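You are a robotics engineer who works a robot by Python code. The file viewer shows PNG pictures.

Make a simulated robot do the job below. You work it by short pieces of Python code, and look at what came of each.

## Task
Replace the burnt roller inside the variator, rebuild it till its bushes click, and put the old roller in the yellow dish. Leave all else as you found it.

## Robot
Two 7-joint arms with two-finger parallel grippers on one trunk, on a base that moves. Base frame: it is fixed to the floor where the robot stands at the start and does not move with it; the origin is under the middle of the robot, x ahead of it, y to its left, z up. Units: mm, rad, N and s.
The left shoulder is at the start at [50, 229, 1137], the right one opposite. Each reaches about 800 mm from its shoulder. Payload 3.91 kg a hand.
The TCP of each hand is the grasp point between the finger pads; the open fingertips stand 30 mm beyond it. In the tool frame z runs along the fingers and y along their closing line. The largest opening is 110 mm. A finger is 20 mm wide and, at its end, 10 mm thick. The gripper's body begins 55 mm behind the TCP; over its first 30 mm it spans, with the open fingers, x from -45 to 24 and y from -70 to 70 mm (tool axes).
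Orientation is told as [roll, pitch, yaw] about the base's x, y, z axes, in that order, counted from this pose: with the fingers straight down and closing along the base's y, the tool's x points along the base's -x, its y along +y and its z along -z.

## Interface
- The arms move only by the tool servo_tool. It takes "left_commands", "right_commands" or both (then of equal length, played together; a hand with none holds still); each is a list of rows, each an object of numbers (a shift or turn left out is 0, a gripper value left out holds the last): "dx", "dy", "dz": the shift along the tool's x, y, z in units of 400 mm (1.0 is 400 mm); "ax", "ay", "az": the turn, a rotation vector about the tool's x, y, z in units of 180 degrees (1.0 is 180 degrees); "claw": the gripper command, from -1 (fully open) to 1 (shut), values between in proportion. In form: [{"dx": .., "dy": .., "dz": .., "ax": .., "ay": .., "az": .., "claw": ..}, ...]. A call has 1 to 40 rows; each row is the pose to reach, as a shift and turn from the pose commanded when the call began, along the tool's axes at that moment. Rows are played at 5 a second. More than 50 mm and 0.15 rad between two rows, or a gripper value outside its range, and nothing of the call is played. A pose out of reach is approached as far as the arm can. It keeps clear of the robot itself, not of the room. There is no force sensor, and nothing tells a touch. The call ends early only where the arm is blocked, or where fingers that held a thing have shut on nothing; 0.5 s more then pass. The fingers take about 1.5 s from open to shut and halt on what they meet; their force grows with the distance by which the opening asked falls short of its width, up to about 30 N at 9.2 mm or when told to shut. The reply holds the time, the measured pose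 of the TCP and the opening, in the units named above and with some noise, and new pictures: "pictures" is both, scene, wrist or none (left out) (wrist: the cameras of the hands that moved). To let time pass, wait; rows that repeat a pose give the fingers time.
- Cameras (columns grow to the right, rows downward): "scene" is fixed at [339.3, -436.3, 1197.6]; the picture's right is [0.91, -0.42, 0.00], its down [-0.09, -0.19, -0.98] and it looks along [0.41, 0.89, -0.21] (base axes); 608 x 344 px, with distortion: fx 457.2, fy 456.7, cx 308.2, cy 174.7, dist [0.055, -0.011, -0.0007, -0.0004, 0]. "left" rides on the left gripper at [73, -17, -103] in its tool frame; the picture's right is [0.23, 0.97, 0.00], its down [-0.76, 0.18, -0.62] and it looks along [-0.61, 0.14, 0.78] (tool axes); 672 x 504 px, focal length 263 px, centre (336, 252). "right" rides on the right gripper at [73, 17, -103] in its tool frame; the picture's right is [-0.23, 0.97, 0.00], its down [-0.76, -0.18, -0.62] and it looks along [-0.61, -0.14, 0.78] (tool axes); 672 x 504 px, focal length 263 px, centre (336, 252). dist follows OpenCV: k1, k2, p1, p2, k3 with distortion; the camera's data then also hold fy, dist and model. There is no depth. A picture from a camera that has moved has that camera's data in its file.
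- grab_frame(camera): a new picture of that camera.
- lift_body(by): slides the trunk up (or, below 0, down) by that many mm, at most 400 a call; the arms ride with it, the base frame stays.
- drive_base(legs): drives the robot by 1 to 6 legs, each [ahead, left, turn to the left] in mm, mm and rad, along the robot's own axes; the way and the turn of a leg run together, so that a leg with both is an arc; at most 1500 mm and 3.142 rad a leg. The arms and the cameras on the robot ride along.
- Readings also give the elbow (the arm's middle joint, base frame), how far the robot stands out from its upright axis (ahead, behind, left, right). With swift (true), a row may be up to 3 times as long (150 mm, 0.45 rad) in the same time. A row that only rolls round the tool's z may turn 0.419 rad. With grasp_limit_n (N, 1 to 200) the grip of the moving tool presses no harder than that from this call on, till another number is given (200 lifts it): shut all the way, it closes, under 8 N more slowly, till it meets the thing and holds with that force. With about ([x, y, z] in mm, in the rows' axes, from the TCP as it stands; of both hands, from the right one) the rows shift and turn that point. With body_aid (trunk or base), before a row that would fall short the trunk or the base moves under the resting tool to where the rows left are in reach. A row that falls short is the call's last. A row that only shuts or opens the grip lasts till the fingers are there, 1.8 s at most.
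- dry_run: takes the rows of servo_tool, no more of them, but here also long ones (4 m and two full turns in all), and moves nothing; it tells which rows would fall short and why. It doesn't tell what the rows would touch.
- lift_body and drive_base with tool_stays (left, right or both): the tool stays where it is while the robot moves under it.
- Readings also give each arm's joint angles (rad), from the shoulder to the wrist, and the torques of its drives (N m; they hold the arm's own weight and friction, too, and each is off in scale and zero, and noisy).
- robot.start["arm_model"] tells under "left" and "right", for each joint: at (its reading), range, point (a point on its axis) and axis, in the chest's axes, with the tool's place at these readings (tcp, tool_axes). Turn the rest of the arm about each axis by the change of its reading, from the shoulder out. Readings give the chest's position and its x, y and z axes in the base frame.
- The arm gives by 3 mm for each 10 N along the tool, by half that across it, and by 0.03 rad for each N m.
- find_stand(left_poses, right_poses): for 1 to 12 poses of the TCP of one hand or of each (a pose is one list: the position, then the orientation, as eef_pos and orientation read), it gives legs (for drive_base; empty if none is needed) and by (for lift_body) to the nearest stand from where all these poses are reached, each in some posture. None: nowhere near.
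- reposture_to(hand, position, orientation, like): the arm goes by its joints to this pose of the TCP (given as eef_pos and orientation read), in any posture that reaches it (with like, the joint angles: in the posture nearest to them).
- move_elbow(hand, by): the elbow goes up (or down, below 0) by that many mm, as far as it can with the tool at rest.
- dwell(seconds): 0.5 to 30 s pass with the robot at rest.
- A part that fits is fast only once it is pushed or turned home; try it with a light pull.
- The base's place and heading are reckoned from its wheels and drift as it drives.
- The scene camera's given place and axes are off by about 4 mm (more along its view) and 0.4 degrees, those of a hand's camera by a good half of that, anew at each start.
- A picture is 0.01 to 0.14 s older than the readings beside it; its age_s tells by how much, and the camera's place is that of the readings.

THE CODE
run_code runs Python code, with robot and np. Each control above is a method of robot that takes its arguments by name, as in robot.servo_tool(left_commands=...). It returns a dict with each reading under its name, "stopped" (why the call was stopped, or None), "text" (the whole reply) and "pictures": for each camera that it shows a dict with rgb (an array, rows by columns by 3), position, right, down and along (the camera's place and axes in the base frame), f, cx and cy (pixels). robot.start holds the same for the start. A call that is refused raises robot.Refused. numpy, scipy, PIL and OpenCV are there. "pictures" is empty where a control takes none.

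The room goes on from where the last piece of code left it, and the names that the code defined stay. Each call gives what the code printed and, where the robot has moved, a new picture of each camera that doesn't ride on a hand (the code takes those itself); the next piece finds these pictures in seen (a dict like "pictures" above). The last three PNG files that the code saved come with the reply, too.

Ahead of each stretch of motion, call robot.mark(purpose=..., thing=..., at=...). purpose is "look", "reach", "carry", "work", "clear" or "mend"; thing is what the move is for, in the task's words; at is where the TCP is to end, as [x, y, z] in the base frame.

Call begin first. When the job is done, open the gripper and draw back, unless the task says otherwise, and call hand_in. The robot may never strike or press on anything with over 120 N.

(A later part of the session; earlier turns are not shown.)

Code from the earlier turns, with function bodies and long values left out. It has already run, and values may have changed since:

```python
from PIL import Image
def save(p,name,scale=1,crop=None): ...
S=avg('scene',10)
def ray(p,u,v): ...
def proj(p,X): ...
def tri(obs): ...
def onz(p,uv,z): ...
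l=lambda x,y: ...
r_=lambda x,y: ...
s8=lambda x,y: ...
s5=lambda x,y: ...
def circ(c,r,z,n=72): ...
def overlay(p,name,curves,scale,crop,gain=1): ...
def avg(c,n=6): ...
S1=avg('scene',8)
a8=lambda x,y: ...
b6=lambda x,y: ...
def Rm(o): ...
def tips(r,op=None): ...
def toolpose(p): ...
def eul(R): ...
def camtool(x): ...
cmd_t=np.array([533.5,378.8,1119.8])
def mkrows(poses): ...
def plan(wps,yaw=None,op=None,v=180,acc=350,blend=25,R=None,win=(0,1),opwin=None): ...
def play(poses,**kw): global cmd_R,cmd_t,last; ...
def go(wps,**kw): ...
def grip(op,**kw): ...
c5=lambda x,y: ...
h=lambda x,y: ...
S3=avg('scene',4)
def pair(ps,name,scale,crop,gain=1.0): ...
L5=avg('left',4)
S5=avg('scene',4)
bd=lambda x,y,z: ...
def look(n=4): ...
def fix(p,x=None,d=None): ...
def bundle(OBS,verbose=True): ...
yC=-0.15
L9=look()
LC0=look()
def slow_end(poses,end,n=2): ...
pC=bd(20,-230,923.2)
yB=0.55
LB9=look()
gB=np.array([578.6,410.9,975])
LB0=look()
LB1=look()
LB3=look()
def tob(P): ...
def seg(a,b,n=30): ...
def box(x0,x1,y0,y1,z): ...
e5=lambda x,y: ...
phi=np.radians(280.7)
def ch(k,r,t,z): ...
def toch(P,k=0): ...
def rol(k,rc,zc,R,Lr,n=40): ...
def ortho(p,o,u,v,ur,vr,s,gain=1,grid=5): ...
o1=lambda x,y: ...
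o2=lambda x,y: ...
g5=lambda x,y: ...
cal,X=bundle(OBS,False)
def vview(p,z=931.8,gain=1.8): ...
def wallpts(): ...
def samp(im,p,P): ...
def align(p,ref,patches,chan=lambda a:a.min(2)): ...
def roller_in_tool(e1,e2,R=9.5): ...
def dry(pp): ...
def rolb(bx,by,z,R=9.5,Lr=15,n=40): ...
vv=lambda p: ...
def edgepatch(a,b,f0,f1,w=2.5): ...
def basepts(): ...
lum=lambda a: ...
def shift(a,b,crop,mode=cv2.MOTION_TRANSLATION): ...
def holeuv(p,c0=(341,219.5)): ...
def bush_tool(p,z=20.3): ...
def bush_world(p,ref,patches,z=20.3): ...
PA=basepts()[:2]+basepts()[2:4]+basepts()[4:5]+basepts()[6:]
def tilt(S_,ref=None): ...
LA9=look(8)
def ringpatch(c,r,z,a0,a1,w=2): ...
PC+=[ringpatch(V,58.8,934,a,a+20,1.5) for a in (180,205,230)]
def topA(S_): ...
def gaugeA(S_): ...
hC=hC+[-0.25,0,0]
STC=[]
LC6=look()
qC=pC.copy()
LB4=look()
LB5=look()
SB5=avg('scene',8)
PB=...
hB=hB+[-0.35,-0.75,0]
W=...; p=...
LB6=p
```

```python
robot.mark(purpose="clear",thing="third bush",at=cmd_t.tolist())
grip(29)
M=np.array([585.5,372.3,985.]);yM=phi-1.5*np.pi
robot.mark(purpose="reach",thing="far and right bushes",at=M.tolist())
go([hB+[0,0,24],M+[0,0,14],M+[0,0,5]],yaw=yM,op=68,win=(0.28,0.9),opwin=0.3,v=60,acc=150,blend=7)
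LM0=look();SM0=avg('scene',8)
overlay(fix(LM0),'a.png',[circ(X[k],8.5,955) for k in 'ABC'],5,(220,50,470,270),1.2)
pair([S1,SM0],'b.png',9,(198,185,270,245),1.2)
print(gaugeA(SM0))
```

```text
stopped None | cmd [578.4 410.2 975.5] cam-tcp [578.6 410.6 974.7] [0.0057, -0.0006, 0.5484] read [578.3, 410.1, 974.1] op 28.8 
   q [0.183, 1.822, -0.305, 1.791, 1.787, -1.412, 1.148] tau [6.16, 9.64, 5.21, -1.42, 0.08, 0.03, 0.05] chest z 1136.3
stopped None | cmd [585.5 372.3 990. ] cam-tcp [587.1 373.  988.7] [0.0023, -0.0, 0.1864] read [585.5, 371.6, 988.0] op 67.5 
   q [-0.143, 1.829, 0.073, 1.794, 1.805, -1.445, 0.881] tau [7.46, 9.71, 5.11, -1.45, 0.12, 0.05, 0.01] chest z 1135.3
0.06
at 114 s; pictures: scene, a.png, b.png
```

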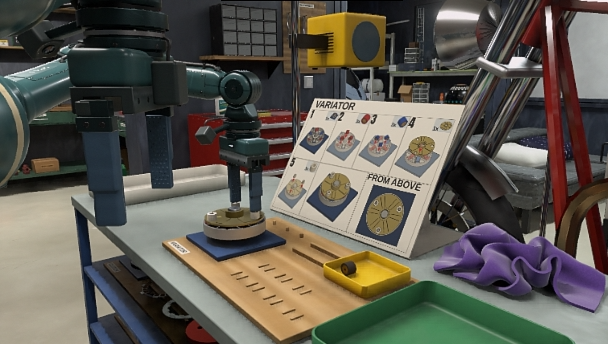

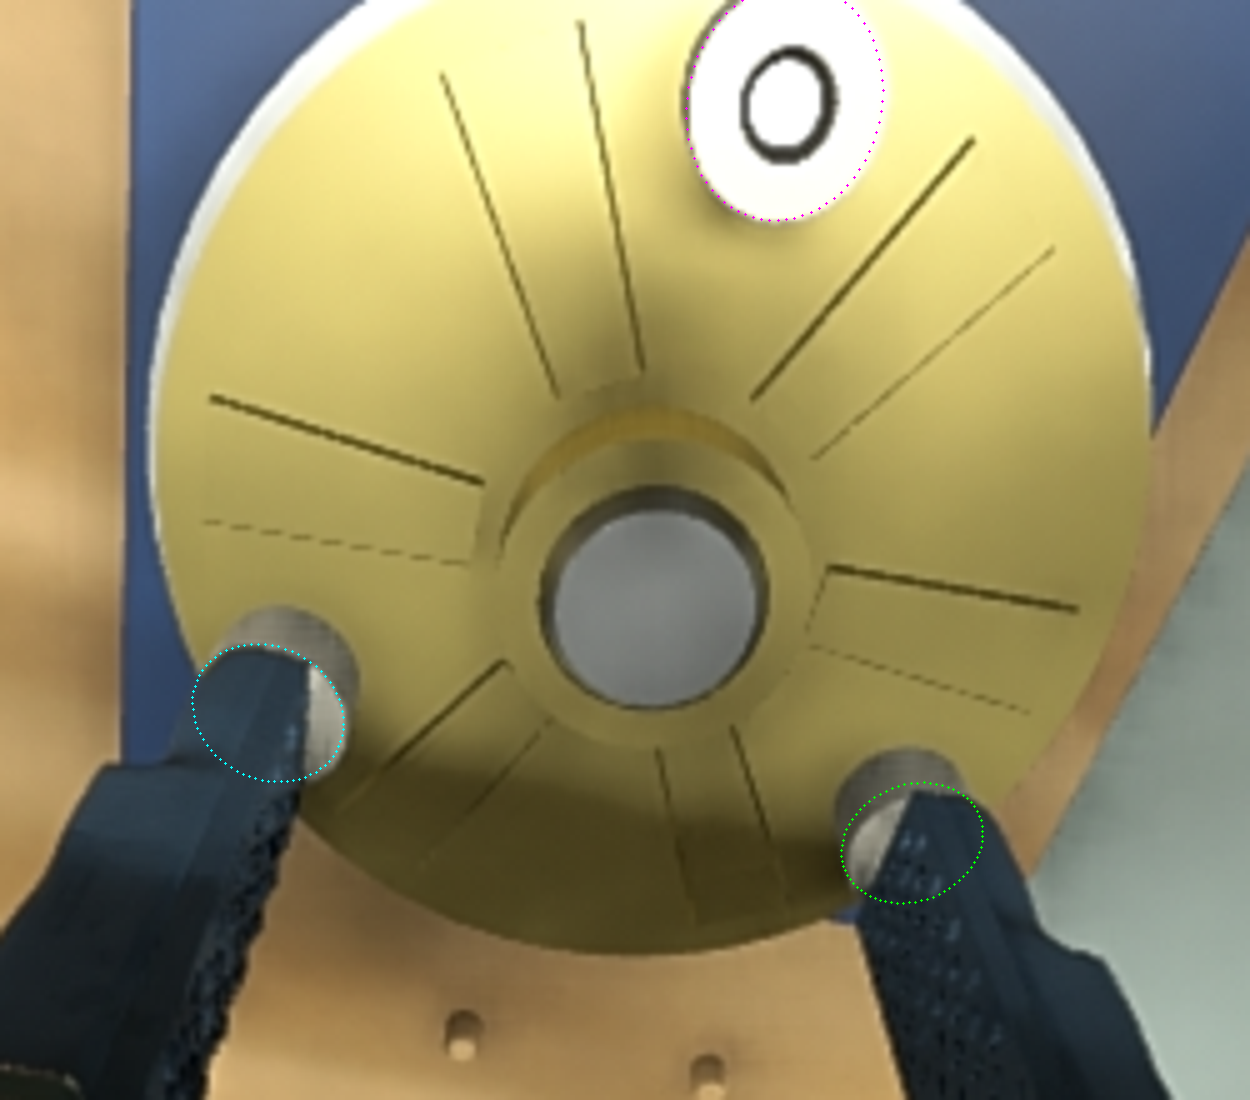

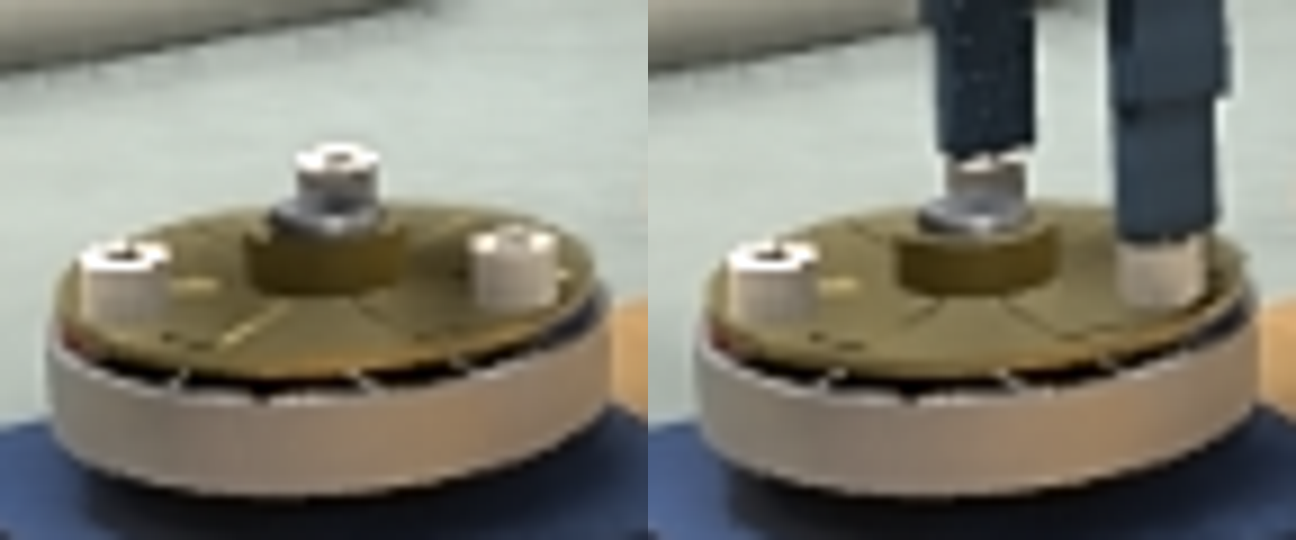

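```python
robot.mark(purpose="work",thing="far and right bushes",at=M.tolist())
STM=[]
for z in (980,973):
    r=go([np.r_[M[:2],z]],v=12,acc=40)
    p=look();s_=avg('scene',8);d,e,n=align(dict(p,cmd=M.copy()),LM0,PC,lum);print('  hand',np.round(M+d,2).tolist(),e,n,'A height',gaugeA(s_));STM.append((p,s_))
    if r['stopped'] or abs(gaugeA(s_) or 9)>1: break
pair([LM0]+[a for a,b in STM],'a.png',2,(220,20,470,270),1.1)
pair([SM0]+[b for a,b in STM],'b.png',7,(198,185,270,245),1.2)
```

```text
stopped None | cmd [585.5 372.3 980. ] cam-tcp [586.  372.2 987.2] [-0.0004, -0.0063, 0.1862] read [585.9, 370.7, 987.2] op 67.1 
   q [-0.143, 1.824, 0.07, 1.798, 1.794, -1.436, 0.883] tau [2.2, 6.25, 1.4, -0.09, 0.28, 0.26, 0.02] chest z 1136.2
  hand [585.39, 371.99, 988.42] 0.10776087768143838 10 A height 0.1
stopped None | cmd [585.5 372.3 973. ] cam-tcp [586.  372.4 987.3] [0.0001, -0.0133, 0.1863] read [585.7, 370.6, 987.1] op 67.1 
   q [-0.15, 1.822, 0.072, 1.798, 1.791, -1.433, 0.883] tau [-2.26, 2.18, -2.1, 0.77, 0.34, 1.07, 0.0] chest z 1135.7
  hand [585.05, 371.84, 988.33] 0.12184185928777043 10 A height 0.17
at 117 s; pictures: scene, a.png, b.png
```

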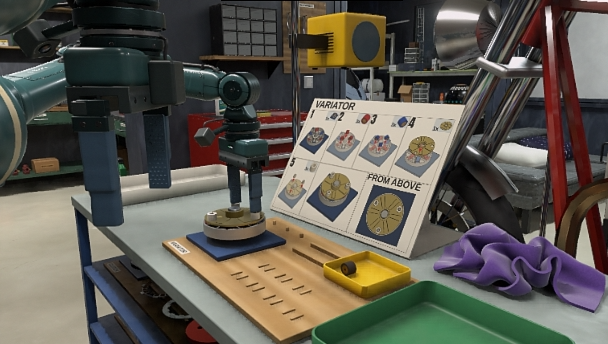

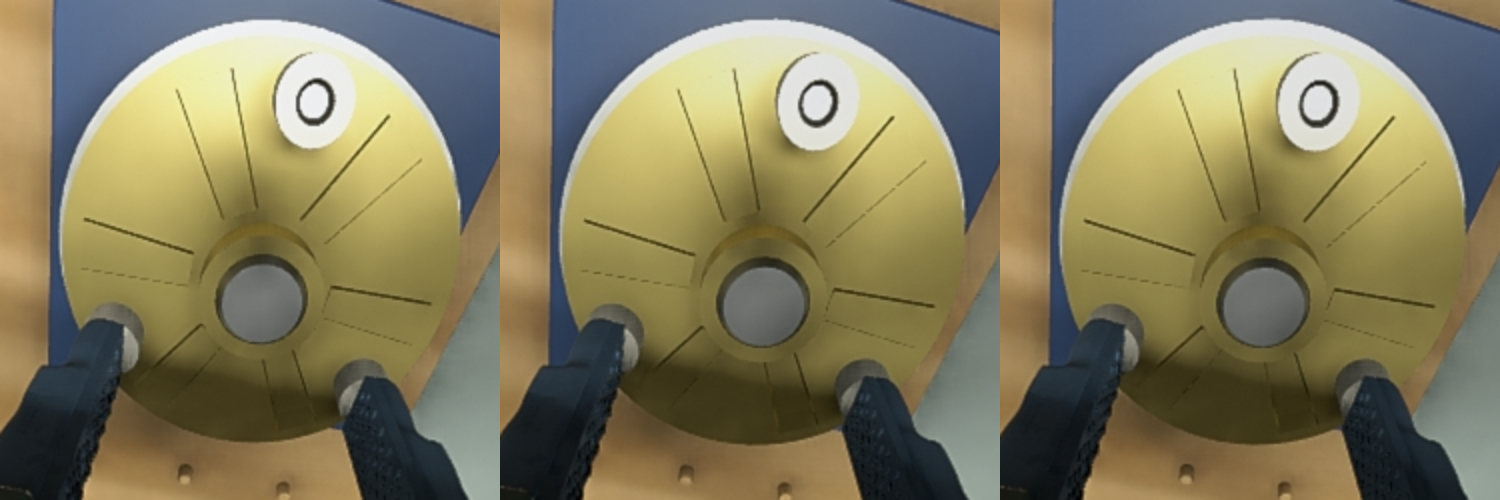

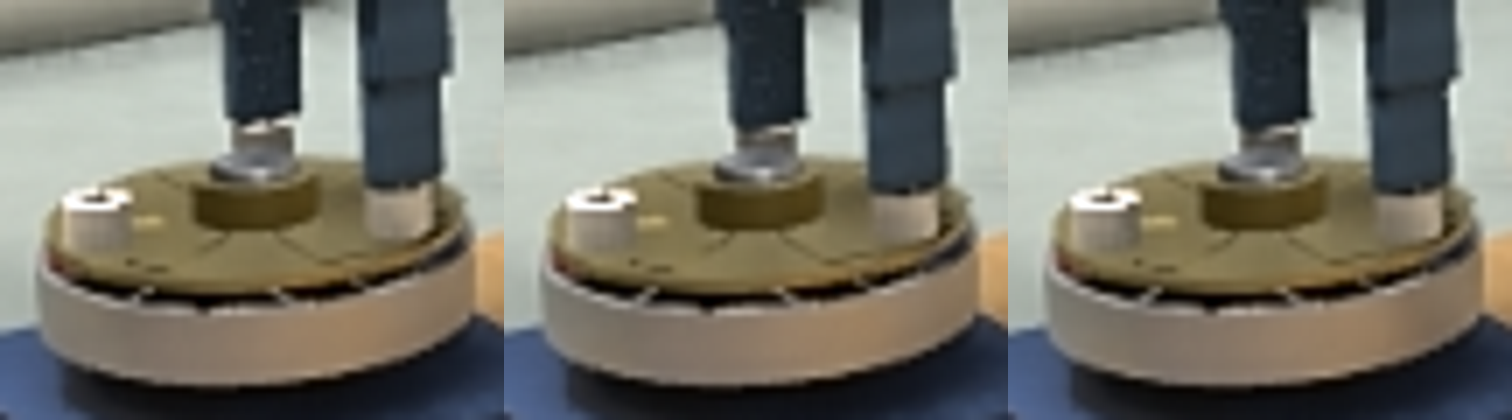

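```python
hA2=np.array([519.0,359.9,979.])
robot.mark(purpose="reach",thing="near bush",at=hA2.tolist())
play(slow_end(plan([M+[0,0,20],hA2+[0,0,26],hA2+[0,0,3]],yaw=0.19,op=30,opwin=0.25,v=80,acc=160,blend=12),hA2))
LA10=look();SA10=avg('scene',8);bush_world(LA10,L5,PA,24.3);print('tilt',tilt(SA10))
pair([LA9,LA10],'a.png',6,(285,160,405,290),1.4)
pair([S3,SA10],'b.png',9,(198,190,270,245),1.3)
```

```text
stopped None | cmd [519.  359.9 979. ] cam-tcp [518.8 360.6 978.5] [-0.0017, -0.0017, 0.1867] read [518.9, 359.4, 978.7] op 30.2 
   q [0.353, 1.871, -0.429, 2.084, 1.787, -1.381, 1.021] tau [4.65, 7.89, 5.01, -1.27, 0.02, 0.07, 0.09] chest z 1135.7
  hand [518.8, 360.84, 978.58] fit 0.14 9 in tool [-0.53, -0.42, 24.3] bush bottom [519.47, 360.48, 942.28]
tilt -1.36
at 119 s; pictures: scene, a.png, b.png
```

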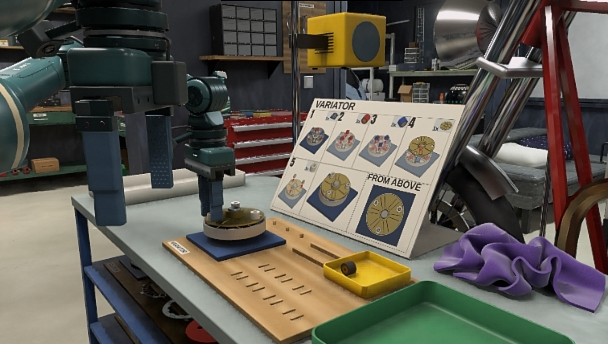

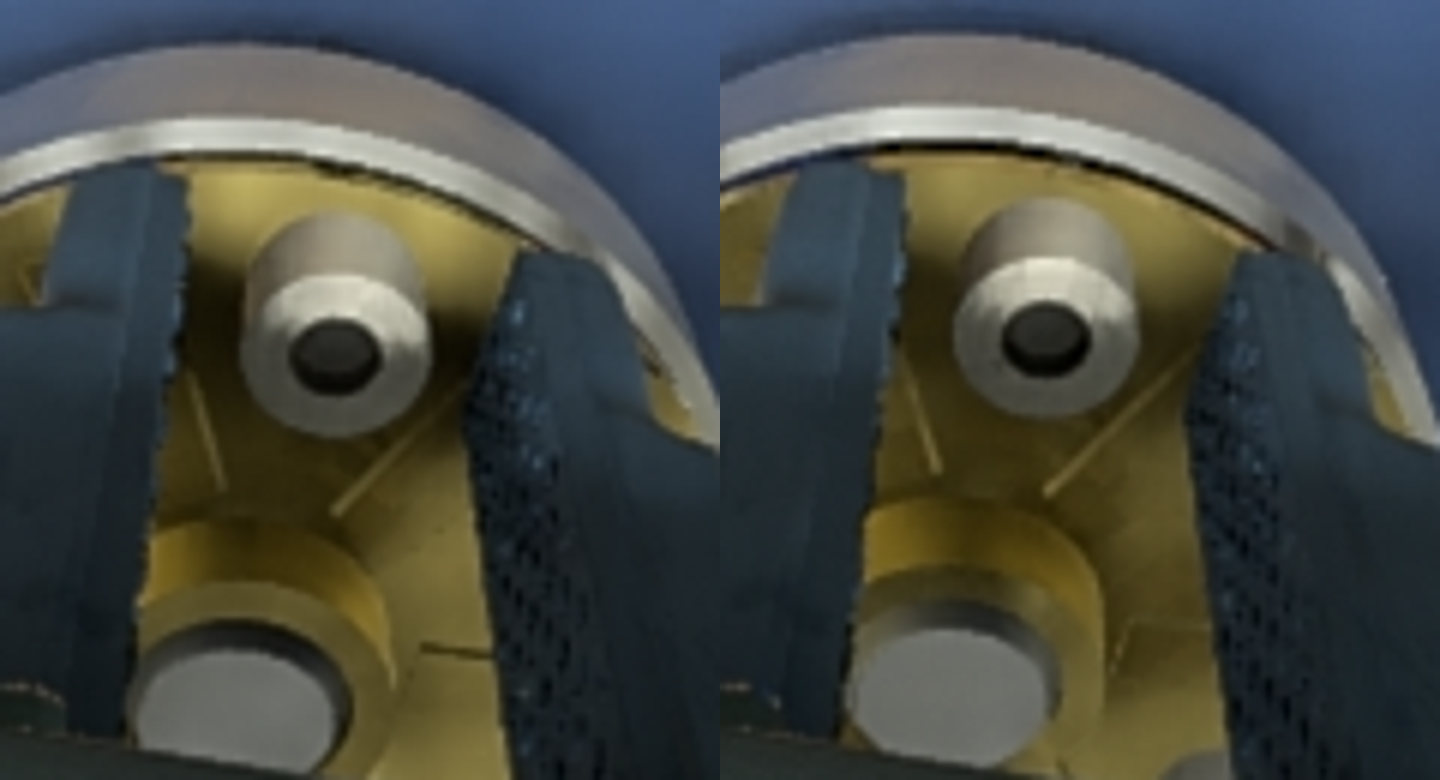

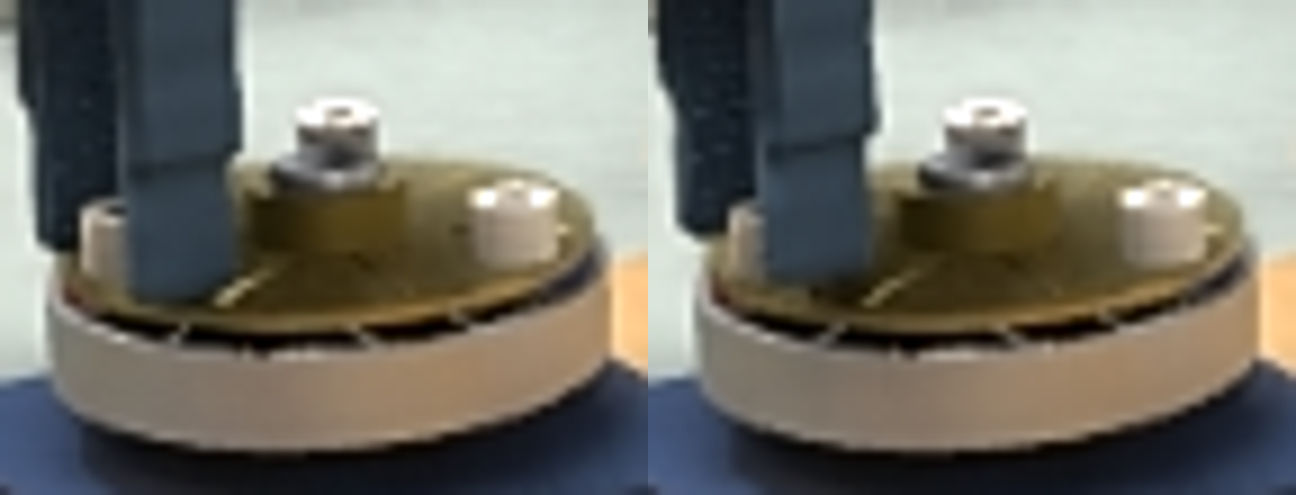

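```python
grip(0)
p=look();bush_world(p,L5,PA,24)
robot.mark(purpose="work",thing="near bush",at=hA2.tolist())
hA2=np.array([518.7,359.8,978.6])
go([hA2+[0,0,13]],v=25,acc=60)
p=look();bush_world(p,L5,PA,24)
ST=[]
for z in (978.6,975.5,972.5):
    go([np.r_[hA2[:2],z]],v=15,acc=40)
    p=look();W=bush_world(dict(p,cmd=hA2),L5,PA,24);s_=avg('scene',4);tl=tilt(s_,SA10);print('  far edge up',tl);ST.append((p,s_))
    if W[2]>945 or tl>2: break
pair([a for a,b in ST],'a.png',4,(280,165,400,290),1.4)
pair([b for a,b in ST],'b.png',7,(198,190,270,245),1.3)
```

```text
stopped None | cmd [519.  359.9 979. ] cam-tcp [518.8 360.  978.6] [-0.0029, -0.0016, 0.1864] read [517.6, 358.9, 978.3] op 15.6 
   q [0.353, 1.871, -0.429, 2.084, 1.787, -1.381, 1.021] tau [5.07, 8.12, 4.2, -1.88, -0.14, -0.31, 0.02] chest z 1135.7
  hand [518.83, 360.13, 978.6] fit 0.14 9 in tool [-0.53, 0.31, 24.0] bush bottom [519.37, 360.44, 942.6]
stopped None | cmd [518.7 359.8 991.6] cam-tcp [518.3 359.7 991. ] [0.0012, -0.0037, 0.1862] read [518.8, 359.6, 991.2] op 15.6 
   q [0.363, 1.88, -0.401, 2.079, 1.813, -1.412, 1.016] tau [4.69, 7.72, 4.88, -1.34, 0.05, -0.04, 0.03] chest z 1135.7
  hand [518.48, 360.29, 991.41] fit 0.13 9 in tool [-0.59, 0.32, 24.0] bush bottom [519.13, 360.79, 955.41]
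stopped None | cmd [518.7 359.8 978.6] cam-tcp [519.3 360.5 979.6] [-0.0004, -0.0048, 0.1872] read [519.2, 357.7, 980.5] op 15.6 
   q [0.353, 1.869, -0.424, 2.084, 1.787, -1.386, 1.025] tau [3.18, 6.99, 3.65, -0.74, -0.07, 0.11, 0.03] chest z 1135.8
  hand [518.49, 359.57, 980.06] fit 0.15 9 in tool [-0.57, 0.31, 24.0] bush bottom [519.16, 359.99, 944.07]
  far edge up 0.21
stopped None | cmd [518.7 359.8 975.5] cam-tcp [519.4 360.5 979.4] [-0.0019, -0.0062, 0.1876] read [519.2, 357.7, 980.3] op 15.6 
   q [0.354, 1.869, -0.428, 2.082, 1.787, -1.382, 1.023] tau [1.72, 5.53, 1.86, -0.43, -0.04, 0.14, 0.07] chest z 1135.9
  hand [518.49, 359.59, 979.85] fit 0.14 9 in tool [-0.58, 0.32, 24.0] bush bottom [519.23, 359.99, 943.85]
  far edge up 0.2
stopped None | cmd [518.7 359.8 972.5] cam-tcp [518.5 360.  977.7] [-0.0006, -0.0049, 0.1854] read [519.0, 358.5, 978.1] op 15.6 
   q [0.351, 1.868, -0.429, 2.082, 1.782, -1.379, 1.023] tau [0.9, 4.92, 0.94, -0.9, -0.15, 0.29, 0.09] chest z 1135.9
  hand [518.85, 359.85, 978.65] fit 0.14 9 in tool [-0.58, 0.32, 24.0] bush bottom [519.54, 360.29, 942.65]
  far edge up -0.23
at 125 s; pictures: scene, a.png, b.png
```

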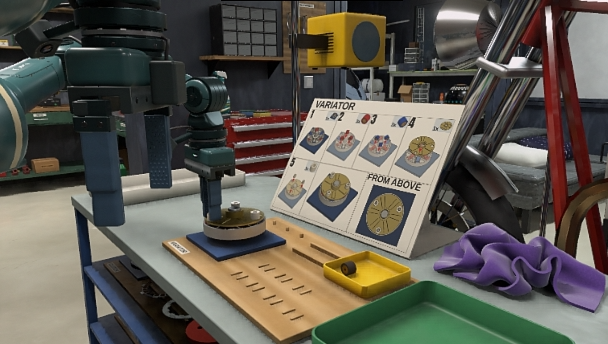

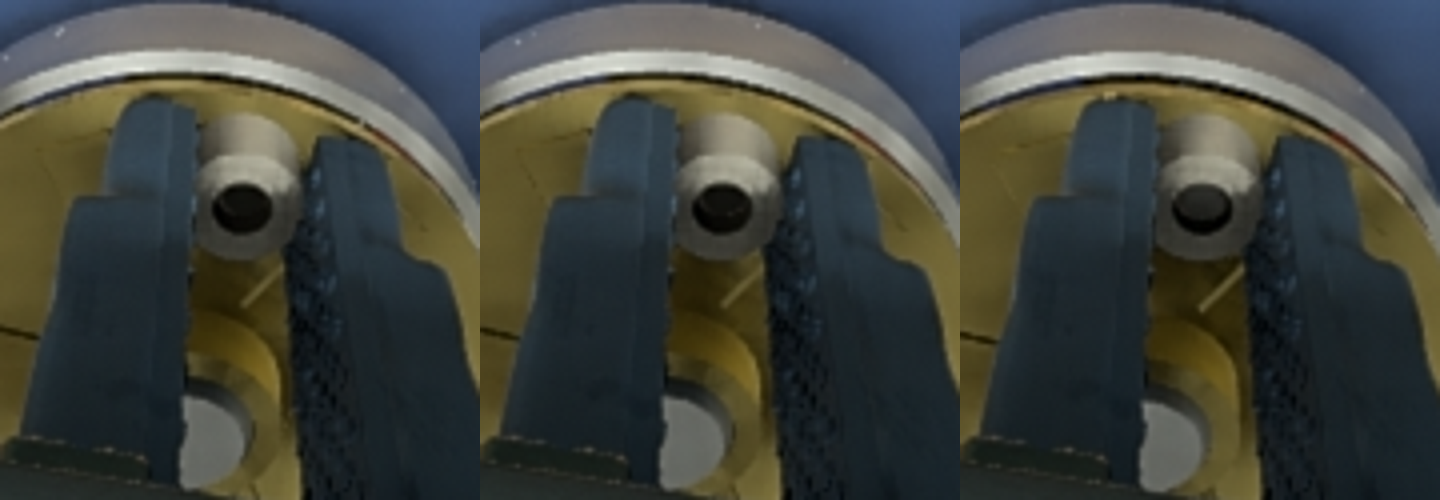

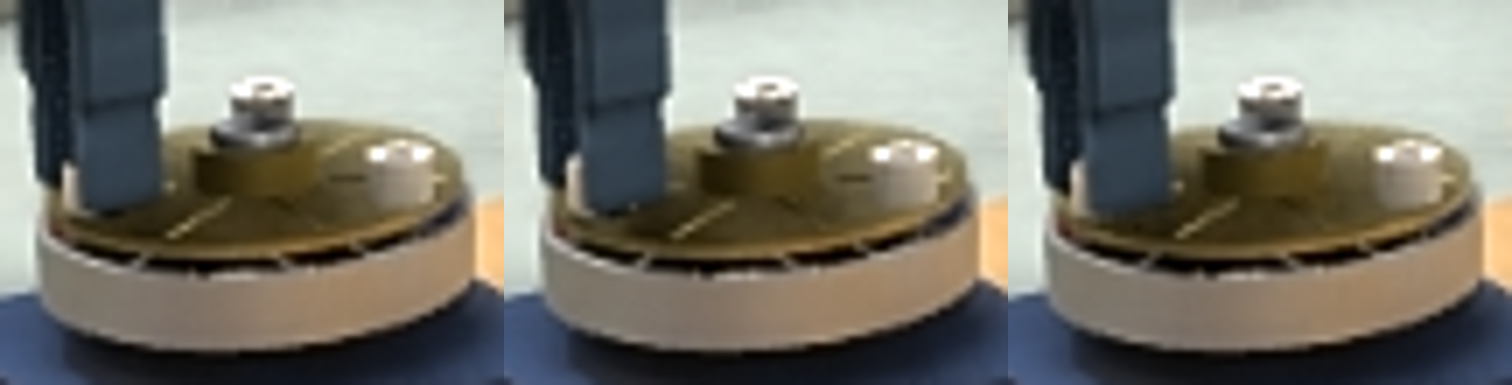

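```python
def gz(S_,crop,ref=None):
    try: cc,s_=shift(S1 if ref is None else ref,S_,crop);return cc,round(-s_[1]*1.9,2)
    except Exception as e: return None
cB=(229,198,242,208);cC=(248,208,262,221);cA=(206,210,219,219)
for n,s_ in dict(S=S,S3=S3,S5=S5,SB5=SB5,SM0=SM0,SM1=STM[0][1],SM2=STM[1][1],SA10=SA10,T0=ST[0][1],T1=ST[1][1],T2=ST[2][1]).items():
    print(n,'B',gz(s_,cB,S3),'C',gz(s_,cC,S3),'A',gz(s_,cA))
pair([S3,SB5,SM0,STM[1][1],SA10],'a.png',14,(245,202,265,228),1.1)
pair([S3,SB5,SM0,STM[1][1],SA10],'b.png',14,(225,194,245,220),1.1)
pair([LC0,STC[-1][0],LC6],'c.png',9,(315,190,368,240),1.6)
for p in (LC0,STC[-1][0],LC6): bush_world(p,L9,PC)
```

```text
S B (0.874, -0.82) C (0.902, 0.21) A (0.981, 0.11)
S3 B (1.0, 0.0) C (1.0, 0.0) A None
S5 B (0.99, -0.32) C (0.99, 0.17) A (0.744, 4.66)
SB5 B None C (0.955, 1.16) A (0.986, 0.02)
SM0 B None C None A (0.993, 0.06)
SM1 B None C None A (0.992, 0.1)
SM2 B None C None A (0.984, 0.17)
SA10 B (0.981, -0.42) C (0.995, 0.1) A None
T0 B (0.993, 0.0) C (0.984, 0.17) A None
T1 B (0.992, -0.02) C (0.97, 0.19) A None
T2 B (0.996, -0.1) C (0.981, 0.21) A None
  hand [592.84, 333.69, 975.16] fit 0.14 11 in tool [-0.12, 0.39, 20.3] bush bottom [592.95, 334.11, 942.86]
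  hand [592.01, 334.01, 976.02] fit 0.14 11 in tool [-0.71, 0.31, 20.3] bush bottom [592.68, 334.3, 943.72]
  hand [591.94, 333.95, 975.02] fit 0.13 11 in tool [-1.54, 0.55, 20.3] bush bottom [593.47, 334.38, 942.72]
at 125 s; pictures: a.png, b.png, c.png
```

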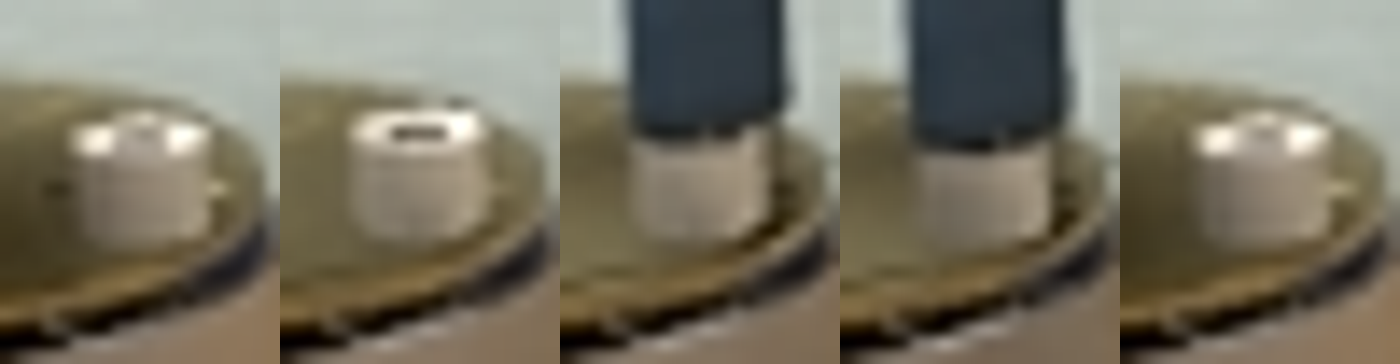

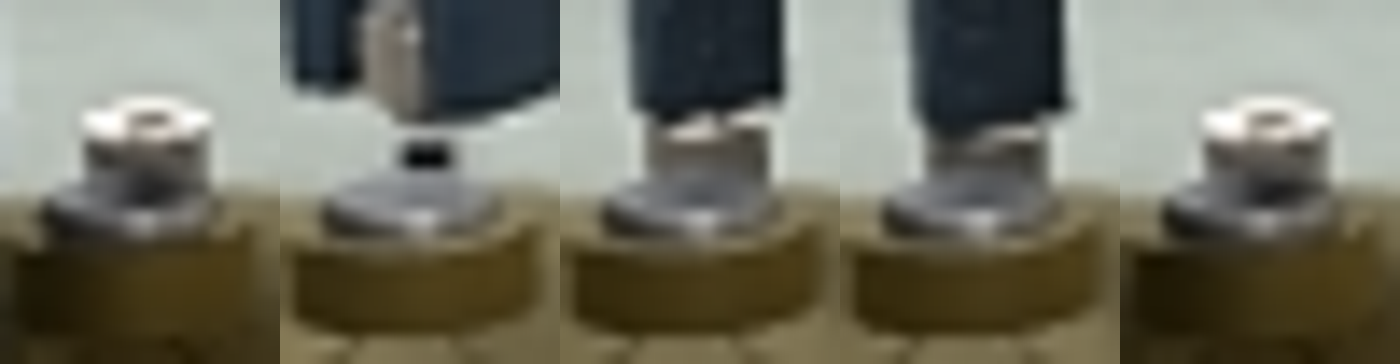

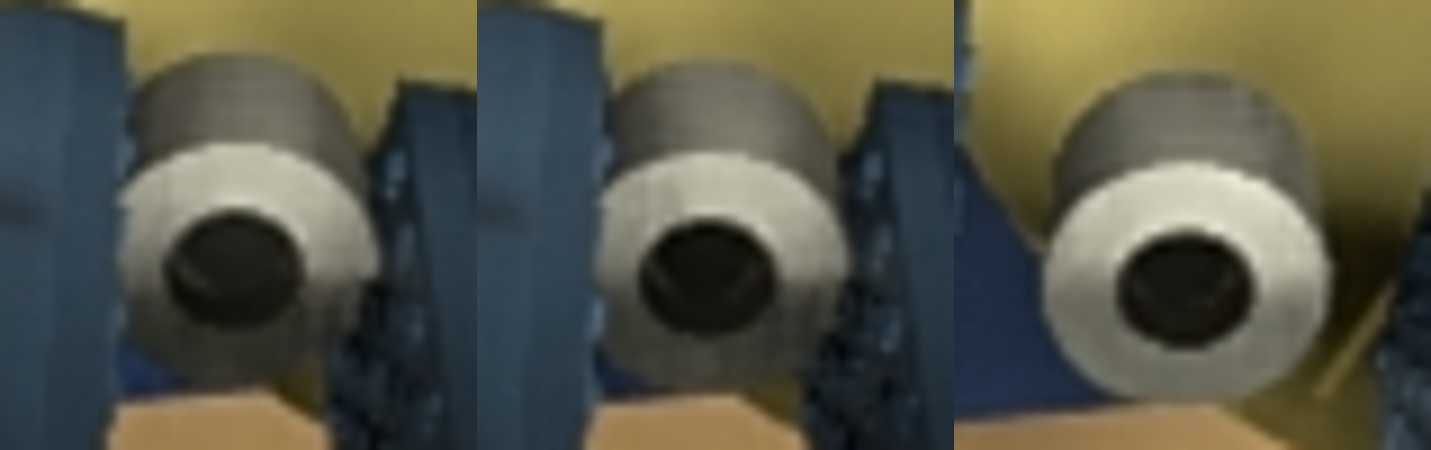

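```python
go([np.r_[hA2[:2]+[0.15,0.1],979.9]],v=15,acc=40)
LA11=look();W=bush_world(dict(LA11,cmd=hA2),L5,PA,24);SA11=avg('scene',8)
print('B',gz(SA11,cB,S3),'C',gz(SA11,cC,S3))
pair([ST[-1][0],LA11],'a.png',6,(285,160,405,290),1.4)
```

```text
stopped None | cmd [518.9 359.9 979.9] cam-tcp [519.2 360.2 978.4] [0.0004, -0.0048, 0.1874] read [519.1, 358.5, 978.2] op 15.6 
   q [0.353, 1.868, -0.426, 2.084, 1.785, -1.384, 1.025] tau [6.16, 9.15, 5.35, -1.11, 0.28, -0.24, 0.02] chest z 1135.7
  hand [518.67, 359.9, 978.45] fit 0.15 9 in tool [-0.61, 0.33, 24.0] bush bottom [519.37, 360.39, 942.46]
B (0.958, -0.68) C (0.995, -0.02)
at 126 s; pictures: scene, a.png
```

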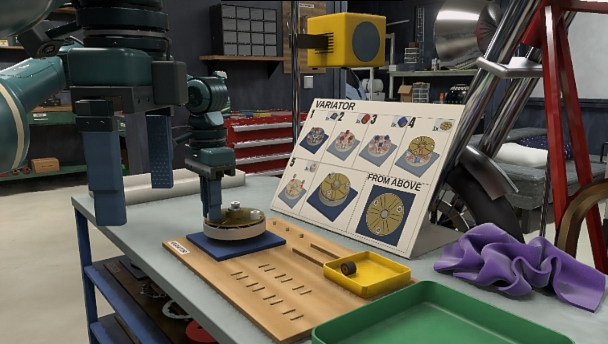

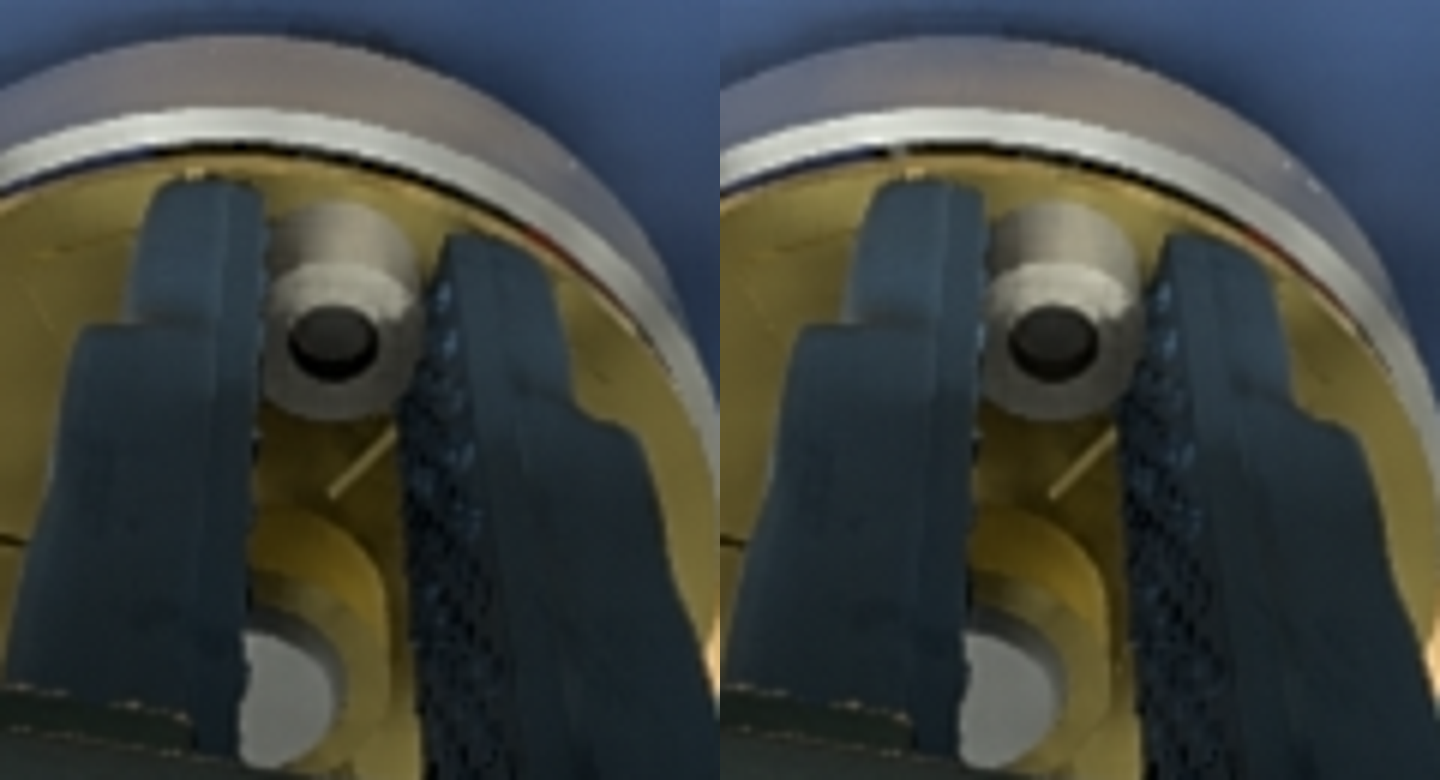

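```python
robot.mark(purpose="clear",thing="near bush",at=cmd_t.tolist())
grip(29)
hC2=np.array([592.7,333.7,979.])
robot.mark(purpose="reach",thing="right bush",at=hC2.tolist())
play(slow_end(plan([hA2+[0,0,27],hC2+[0,0,26],hC2+[0,0,3]],yaw=yC,win=(0.2,0.8),v=90,acc=180,blend=12),hC2))
LC7=look();SC7=avg('scene',8);bush_world(LC7,L9,PC,24);print('A',gaugeA(SC7))
pair([LC7],'a.png',3,(280,0,520,260),1.1)
```

```text
stopped None | cmd [518.9 359.9 979.9] cam-tcp [520.8 359.4 980.5] [-0.0008, -0.0028, 0.1864] read [518.8, 358.7, 979.6] op 29.1 
   q [0.353, 1.869, -0.424, 2.084, 1.787, -1.388, 1.023] tau [5.05, 8.35, 4.65, -1.51, 0.1, -0.06, 0.0] chest z 1135.9
stopped None | cmd [592.7 333.7 979. ] cam-tcp [593.1 333.5 978.9] [0.0012, -0.0023, -0.1515] read [592.6, 331.5, 979.0] op 29.1 
   q [-0.417, 1.927, 0.271, 1.794, 1.855, -1.339, 0.618] tau [7.97, 7.6, 4.93, -1.58, 0.04, 0.08, 0.06] chest z 1136.0
  hand [592.92, 333.8, 978.92] fit 0.13 11 in tool [0.09, 0.14, 24.0] bush bottom [592.94, 333.99, 942.92]
A 0.04
at 129 s; pictures: scene, a.png
```

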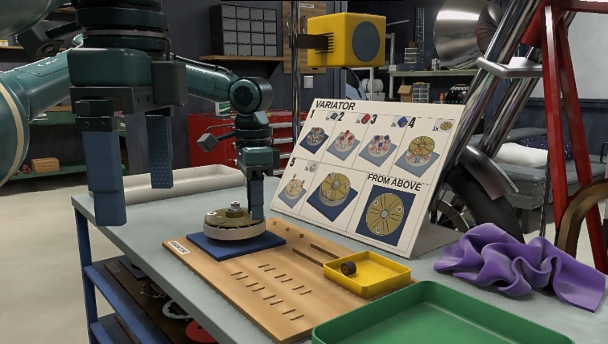

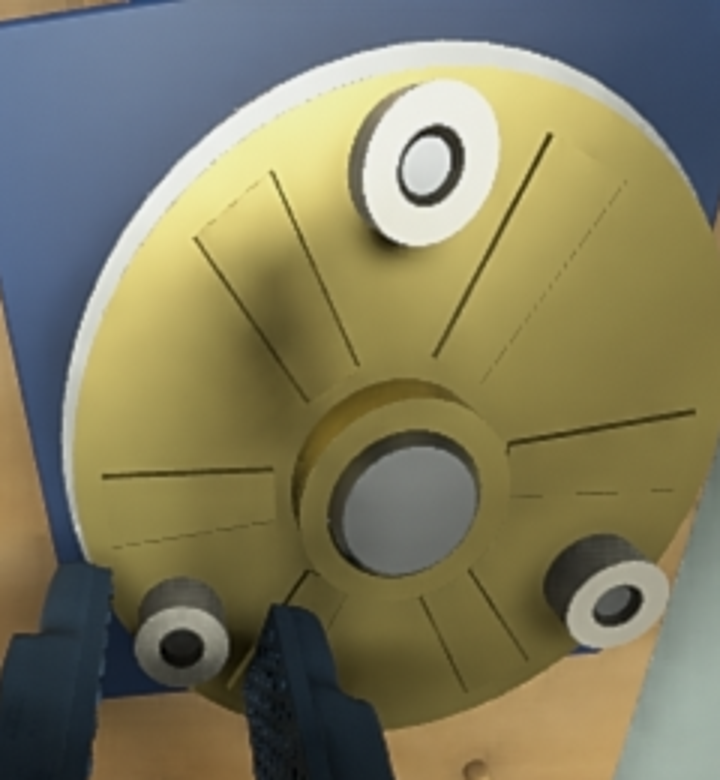

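```python
grip(0)
p=look();W0=bush_world(p,L9,PC,24)
robot.mark(purpose="work",thing="right bush",at=hC2.tolist())
go([hC2+[0,0,1.3]],v=15,acc=40)
p2=look();W1=bush_world(dict(p2,cmd=hC2),L9,PC,24)
print('rise',W1[2]-W0[2],shift(p,p2,(385,20,460,100)),shift(p,p2,(380,135,450,200)))
```

```text
stopped None | cmd [592.7 333.7 979. ] cam-tcp [593.1 333.3 978.9] [0.0012, -0.0023, -0.1519] read [592.6, 331.3, 979.0] op 15.8 
   q [-0.417, 1.927, 0.271, 1.794, 1.855, -1.339, 0.618] tau [7.84, 8.47, 4.91, -1.68, 0.08, -0.05, 0.05] chest z 1136.0
  hand [592.93, 333.65, 978.96] fit 0.13 11 in tool [0.14, 0.3, 24.0] bush bottom [592.93, 334.0, 942.96]
stopped None | cmd [592.7 333.7 980.3] cam-tcp [593.1 333.3 978.8] [0.001, -0.0017, -0.1522] read [592.6, 331.3, 979.0] op 15.8 
   q [-0.417, 1.927, 0.271, 1.794, 1.855, -1.34, 0.618] tau [9.52, 7.99, 5.3, -2.01, 0.13, -0.23, 0.1] chest z 1136.0
  hand [592.96, 333.65, 978.94] fit 0.13 11 in tool [0.14, 0.3, 24.0] bush bottom [592.93, 333.99, 942.94]
rise -0.020976858494464068 (0.999, [-0.04, -0.09]) (0.999, [0.0, -0.05])
at 130 s; pictures: scene
```

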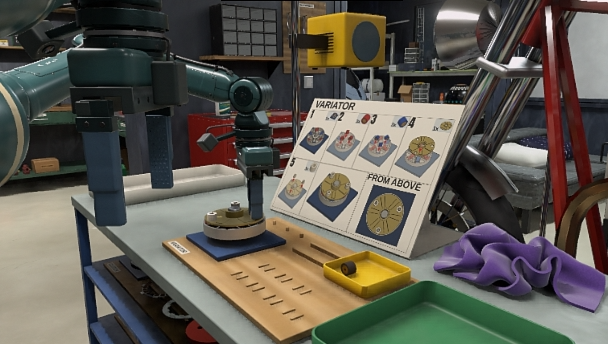

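```python
robot.mark(purpose="clear",thing="right bush",at=cmd_t.tolist())
grip(29)
p3=look();bush_world(p3,L9,PC,25.2)
hB2=np.array([578.3,410.5,979.])
robot.mark(purpose="reach",thing="far bush",at=hB2.tolist())
play(slow_end(plan([hC2+[0,0,25],hB2+[0,0,25],hB2+[0,0,3]],yaw=yB,win=(0.2,0.8),v=90,acc=180,blend=12),hB2))
LB7=look();bush_world(LB7,LB9,PB,24.3)
pair([LB7],'a.png',3,(180,0,420,260),1.1)
```

```text
stopped None | cmd [592.7 333.7 980.3] cam-tcp [593.8 334.7 979.7] [0.0002, -0.0029, -0.1528] read [593.1, 332.5, 980.1] op 28.7 
   q [-0.417, 1.927, 0.272, 1.792, 1.857, -1.342, 0.616] tau [8.22, 8.61, 4.46, -1.78, 0.05, -0.03, 0.07] chest z 1136.0
  hand [592.85, 333.73, 980.16] fit 0.14 11 in tool [0.11, 0.28, 25.2] bush bottom [592.89, 334.01, 942.96]
stopped None | cmd [578.3 410.5 979. ] cam-tcp [578.8 411.5 979.1] [-0.0005, 0.0005, 0.5487] read [577.6, 409.3, 977.5] op 28.7 
   q [0.288, 1.765, -0.344, 1.791, 1.742, -1.484, 1.159] tau [5.9, 9.44, 5.09, -0.87, 0.04, 0.04, 0.04] chest z 1135.4
  hand [578.3, 410.57, 978.81] fit 0.14 8 in tool [-0.34, 0.65, 24.3] bush bottom [578.25, 411.28, 942.51]
at 134 s; pictures: scene, a.png
```

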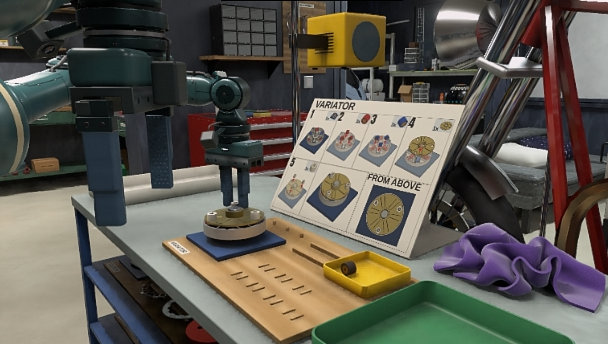

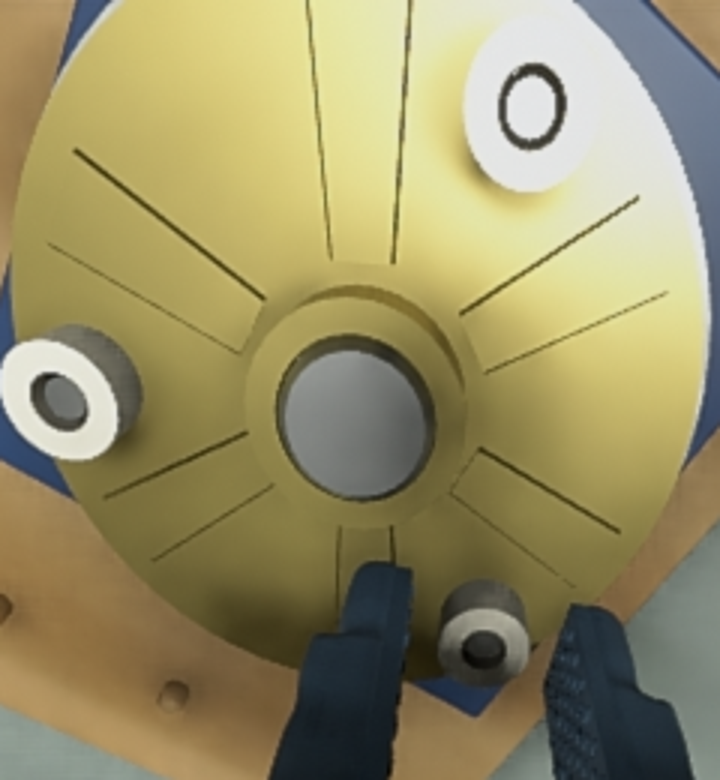

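```python
grip(0)
p=look();W0=bush_world(p,LB9,PB,24.3)
robot.mark(purpose="work",thing="far bush",at=hB2.tolist())
go([hB2+[0,0,1.2]],v=15,acc=40)
p2=look();W1=bush_world(dict(p2,cmd=hB2),LB9,PB,24.3)
print('rise',W1[2]-W0[2])
```

```text
stopped None | cmd [578.3 410.5 979. ] cam-tcp [578.7 411.8 979. ] [-0.0014, 0.0013, 0.5486] read [577.4, 409.5, 977.4] op 15.6 
   q [0.29, 1.765, -0.346, 1.791, 1.744, -1.482, 1.157] tau [6.46, 10.06, 5.28, -0.94, 0.29, 0.26, -0.05] chest z 1135.4
  hand [578.18, 410.82, 978.68] fit 0.14 8 in tool [-1.55, 0.59, 24.3] bush bottom [579.18, 412.06, 942.37]
stopped None | cmd [578.3 410.5 980.2] cam-tcp [578.7 411.8 979. ] [-0.0012, 0.0022, 0.549] read [577.5, 409.6, 977.4] op 15.6 
   q [0.29, 1.766, -0.346, 1.791, 1.745, -1.482, 1.157] tau [8.16, 11.56, 7.08, -0.93, 0.08, -0.05, -0.03] chest z 1135.3
  hand [578.23, 410.83, 978.69] fit 0.14 8 in tool [-1.82, 0.51, 24.3] bush bottom [579.48, 412.14, 942.39]
rise 0.01338930722022269
at 136 s; pictures: scene
```

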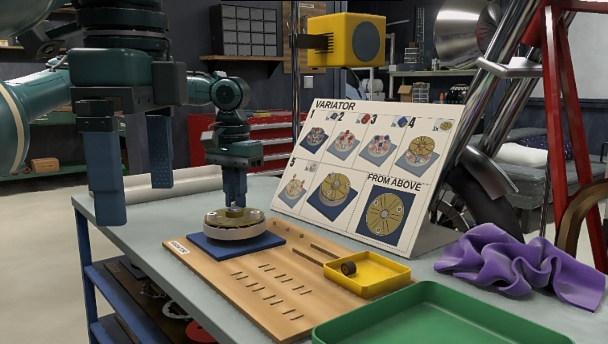

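```python
end=np.array([510,400,1120.])
robot.mark(purpose="clear",thing="variator",at=end.tolist())
grip(29)
p3=look();bush_world(p3,LB9,PB,25.6)
go([hB2+[0,0,60],end],yaw=0.19,op=110,opwin=0.25,win=(0.25,1),blend=25)
LE=look(6);SE=avg('scene',10)
print('A',gz(SE,cA),'B',gz(SE,cB),'C',gz(SE,cC))
pair([S1,SE],'a.png',9,(198,190,270,245),1.1)
save(LE,'b.png',2)
Image.fromarray(np.vstack([np.array(Image.fromarray(q['rgb'].astype(np.uint8)).crop((60,90,608,344)).resize((1096,508),Image.LANCZOS)) for q in (S1,SE)])).save('c.png')
```

```text
stopped None | cmd [578.3 410.5 980.2] cam-tcp [577.9 411.3 978.6] [0.0001, 0.0002, 0.547] read [576.9, 409.7, 979.2] op 28.4 
   q [0.293, 1.77, -0.351, 1.791, 1.747, -1.48, 1.155] tau [5.45, 9.37, 5.41, -1.26, -0.04, 0.0, 0.07] chest z 1135.4
  hand [577.4, 410.89, 979.39] fit 0.16 8 in tool [-1.2, -0.15, 25.6] bush bottom [578.5, 411.38, 941.79]
stopped None | cmd [ 510.  400. 1120.] cam-tcp [ 511.1  399.5 1118.5] [0.0002, -0.0006, 0.1892] read [508.3, 398.5, 1119.4] op 109.3 
   q [0.55, 1.988, -0.26, 1.918, 2.021, -1.74, 0.866] tau [3.15, 7.56, 4.59, -1.95, 0.02, -0.08, 0.09] chest z 1136.8
A (0.995, 0.02) B (0.982, 0.3) C (0.978, 0.11)
at 139 s; pictures: scene, a.png, b.png, c.png
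```

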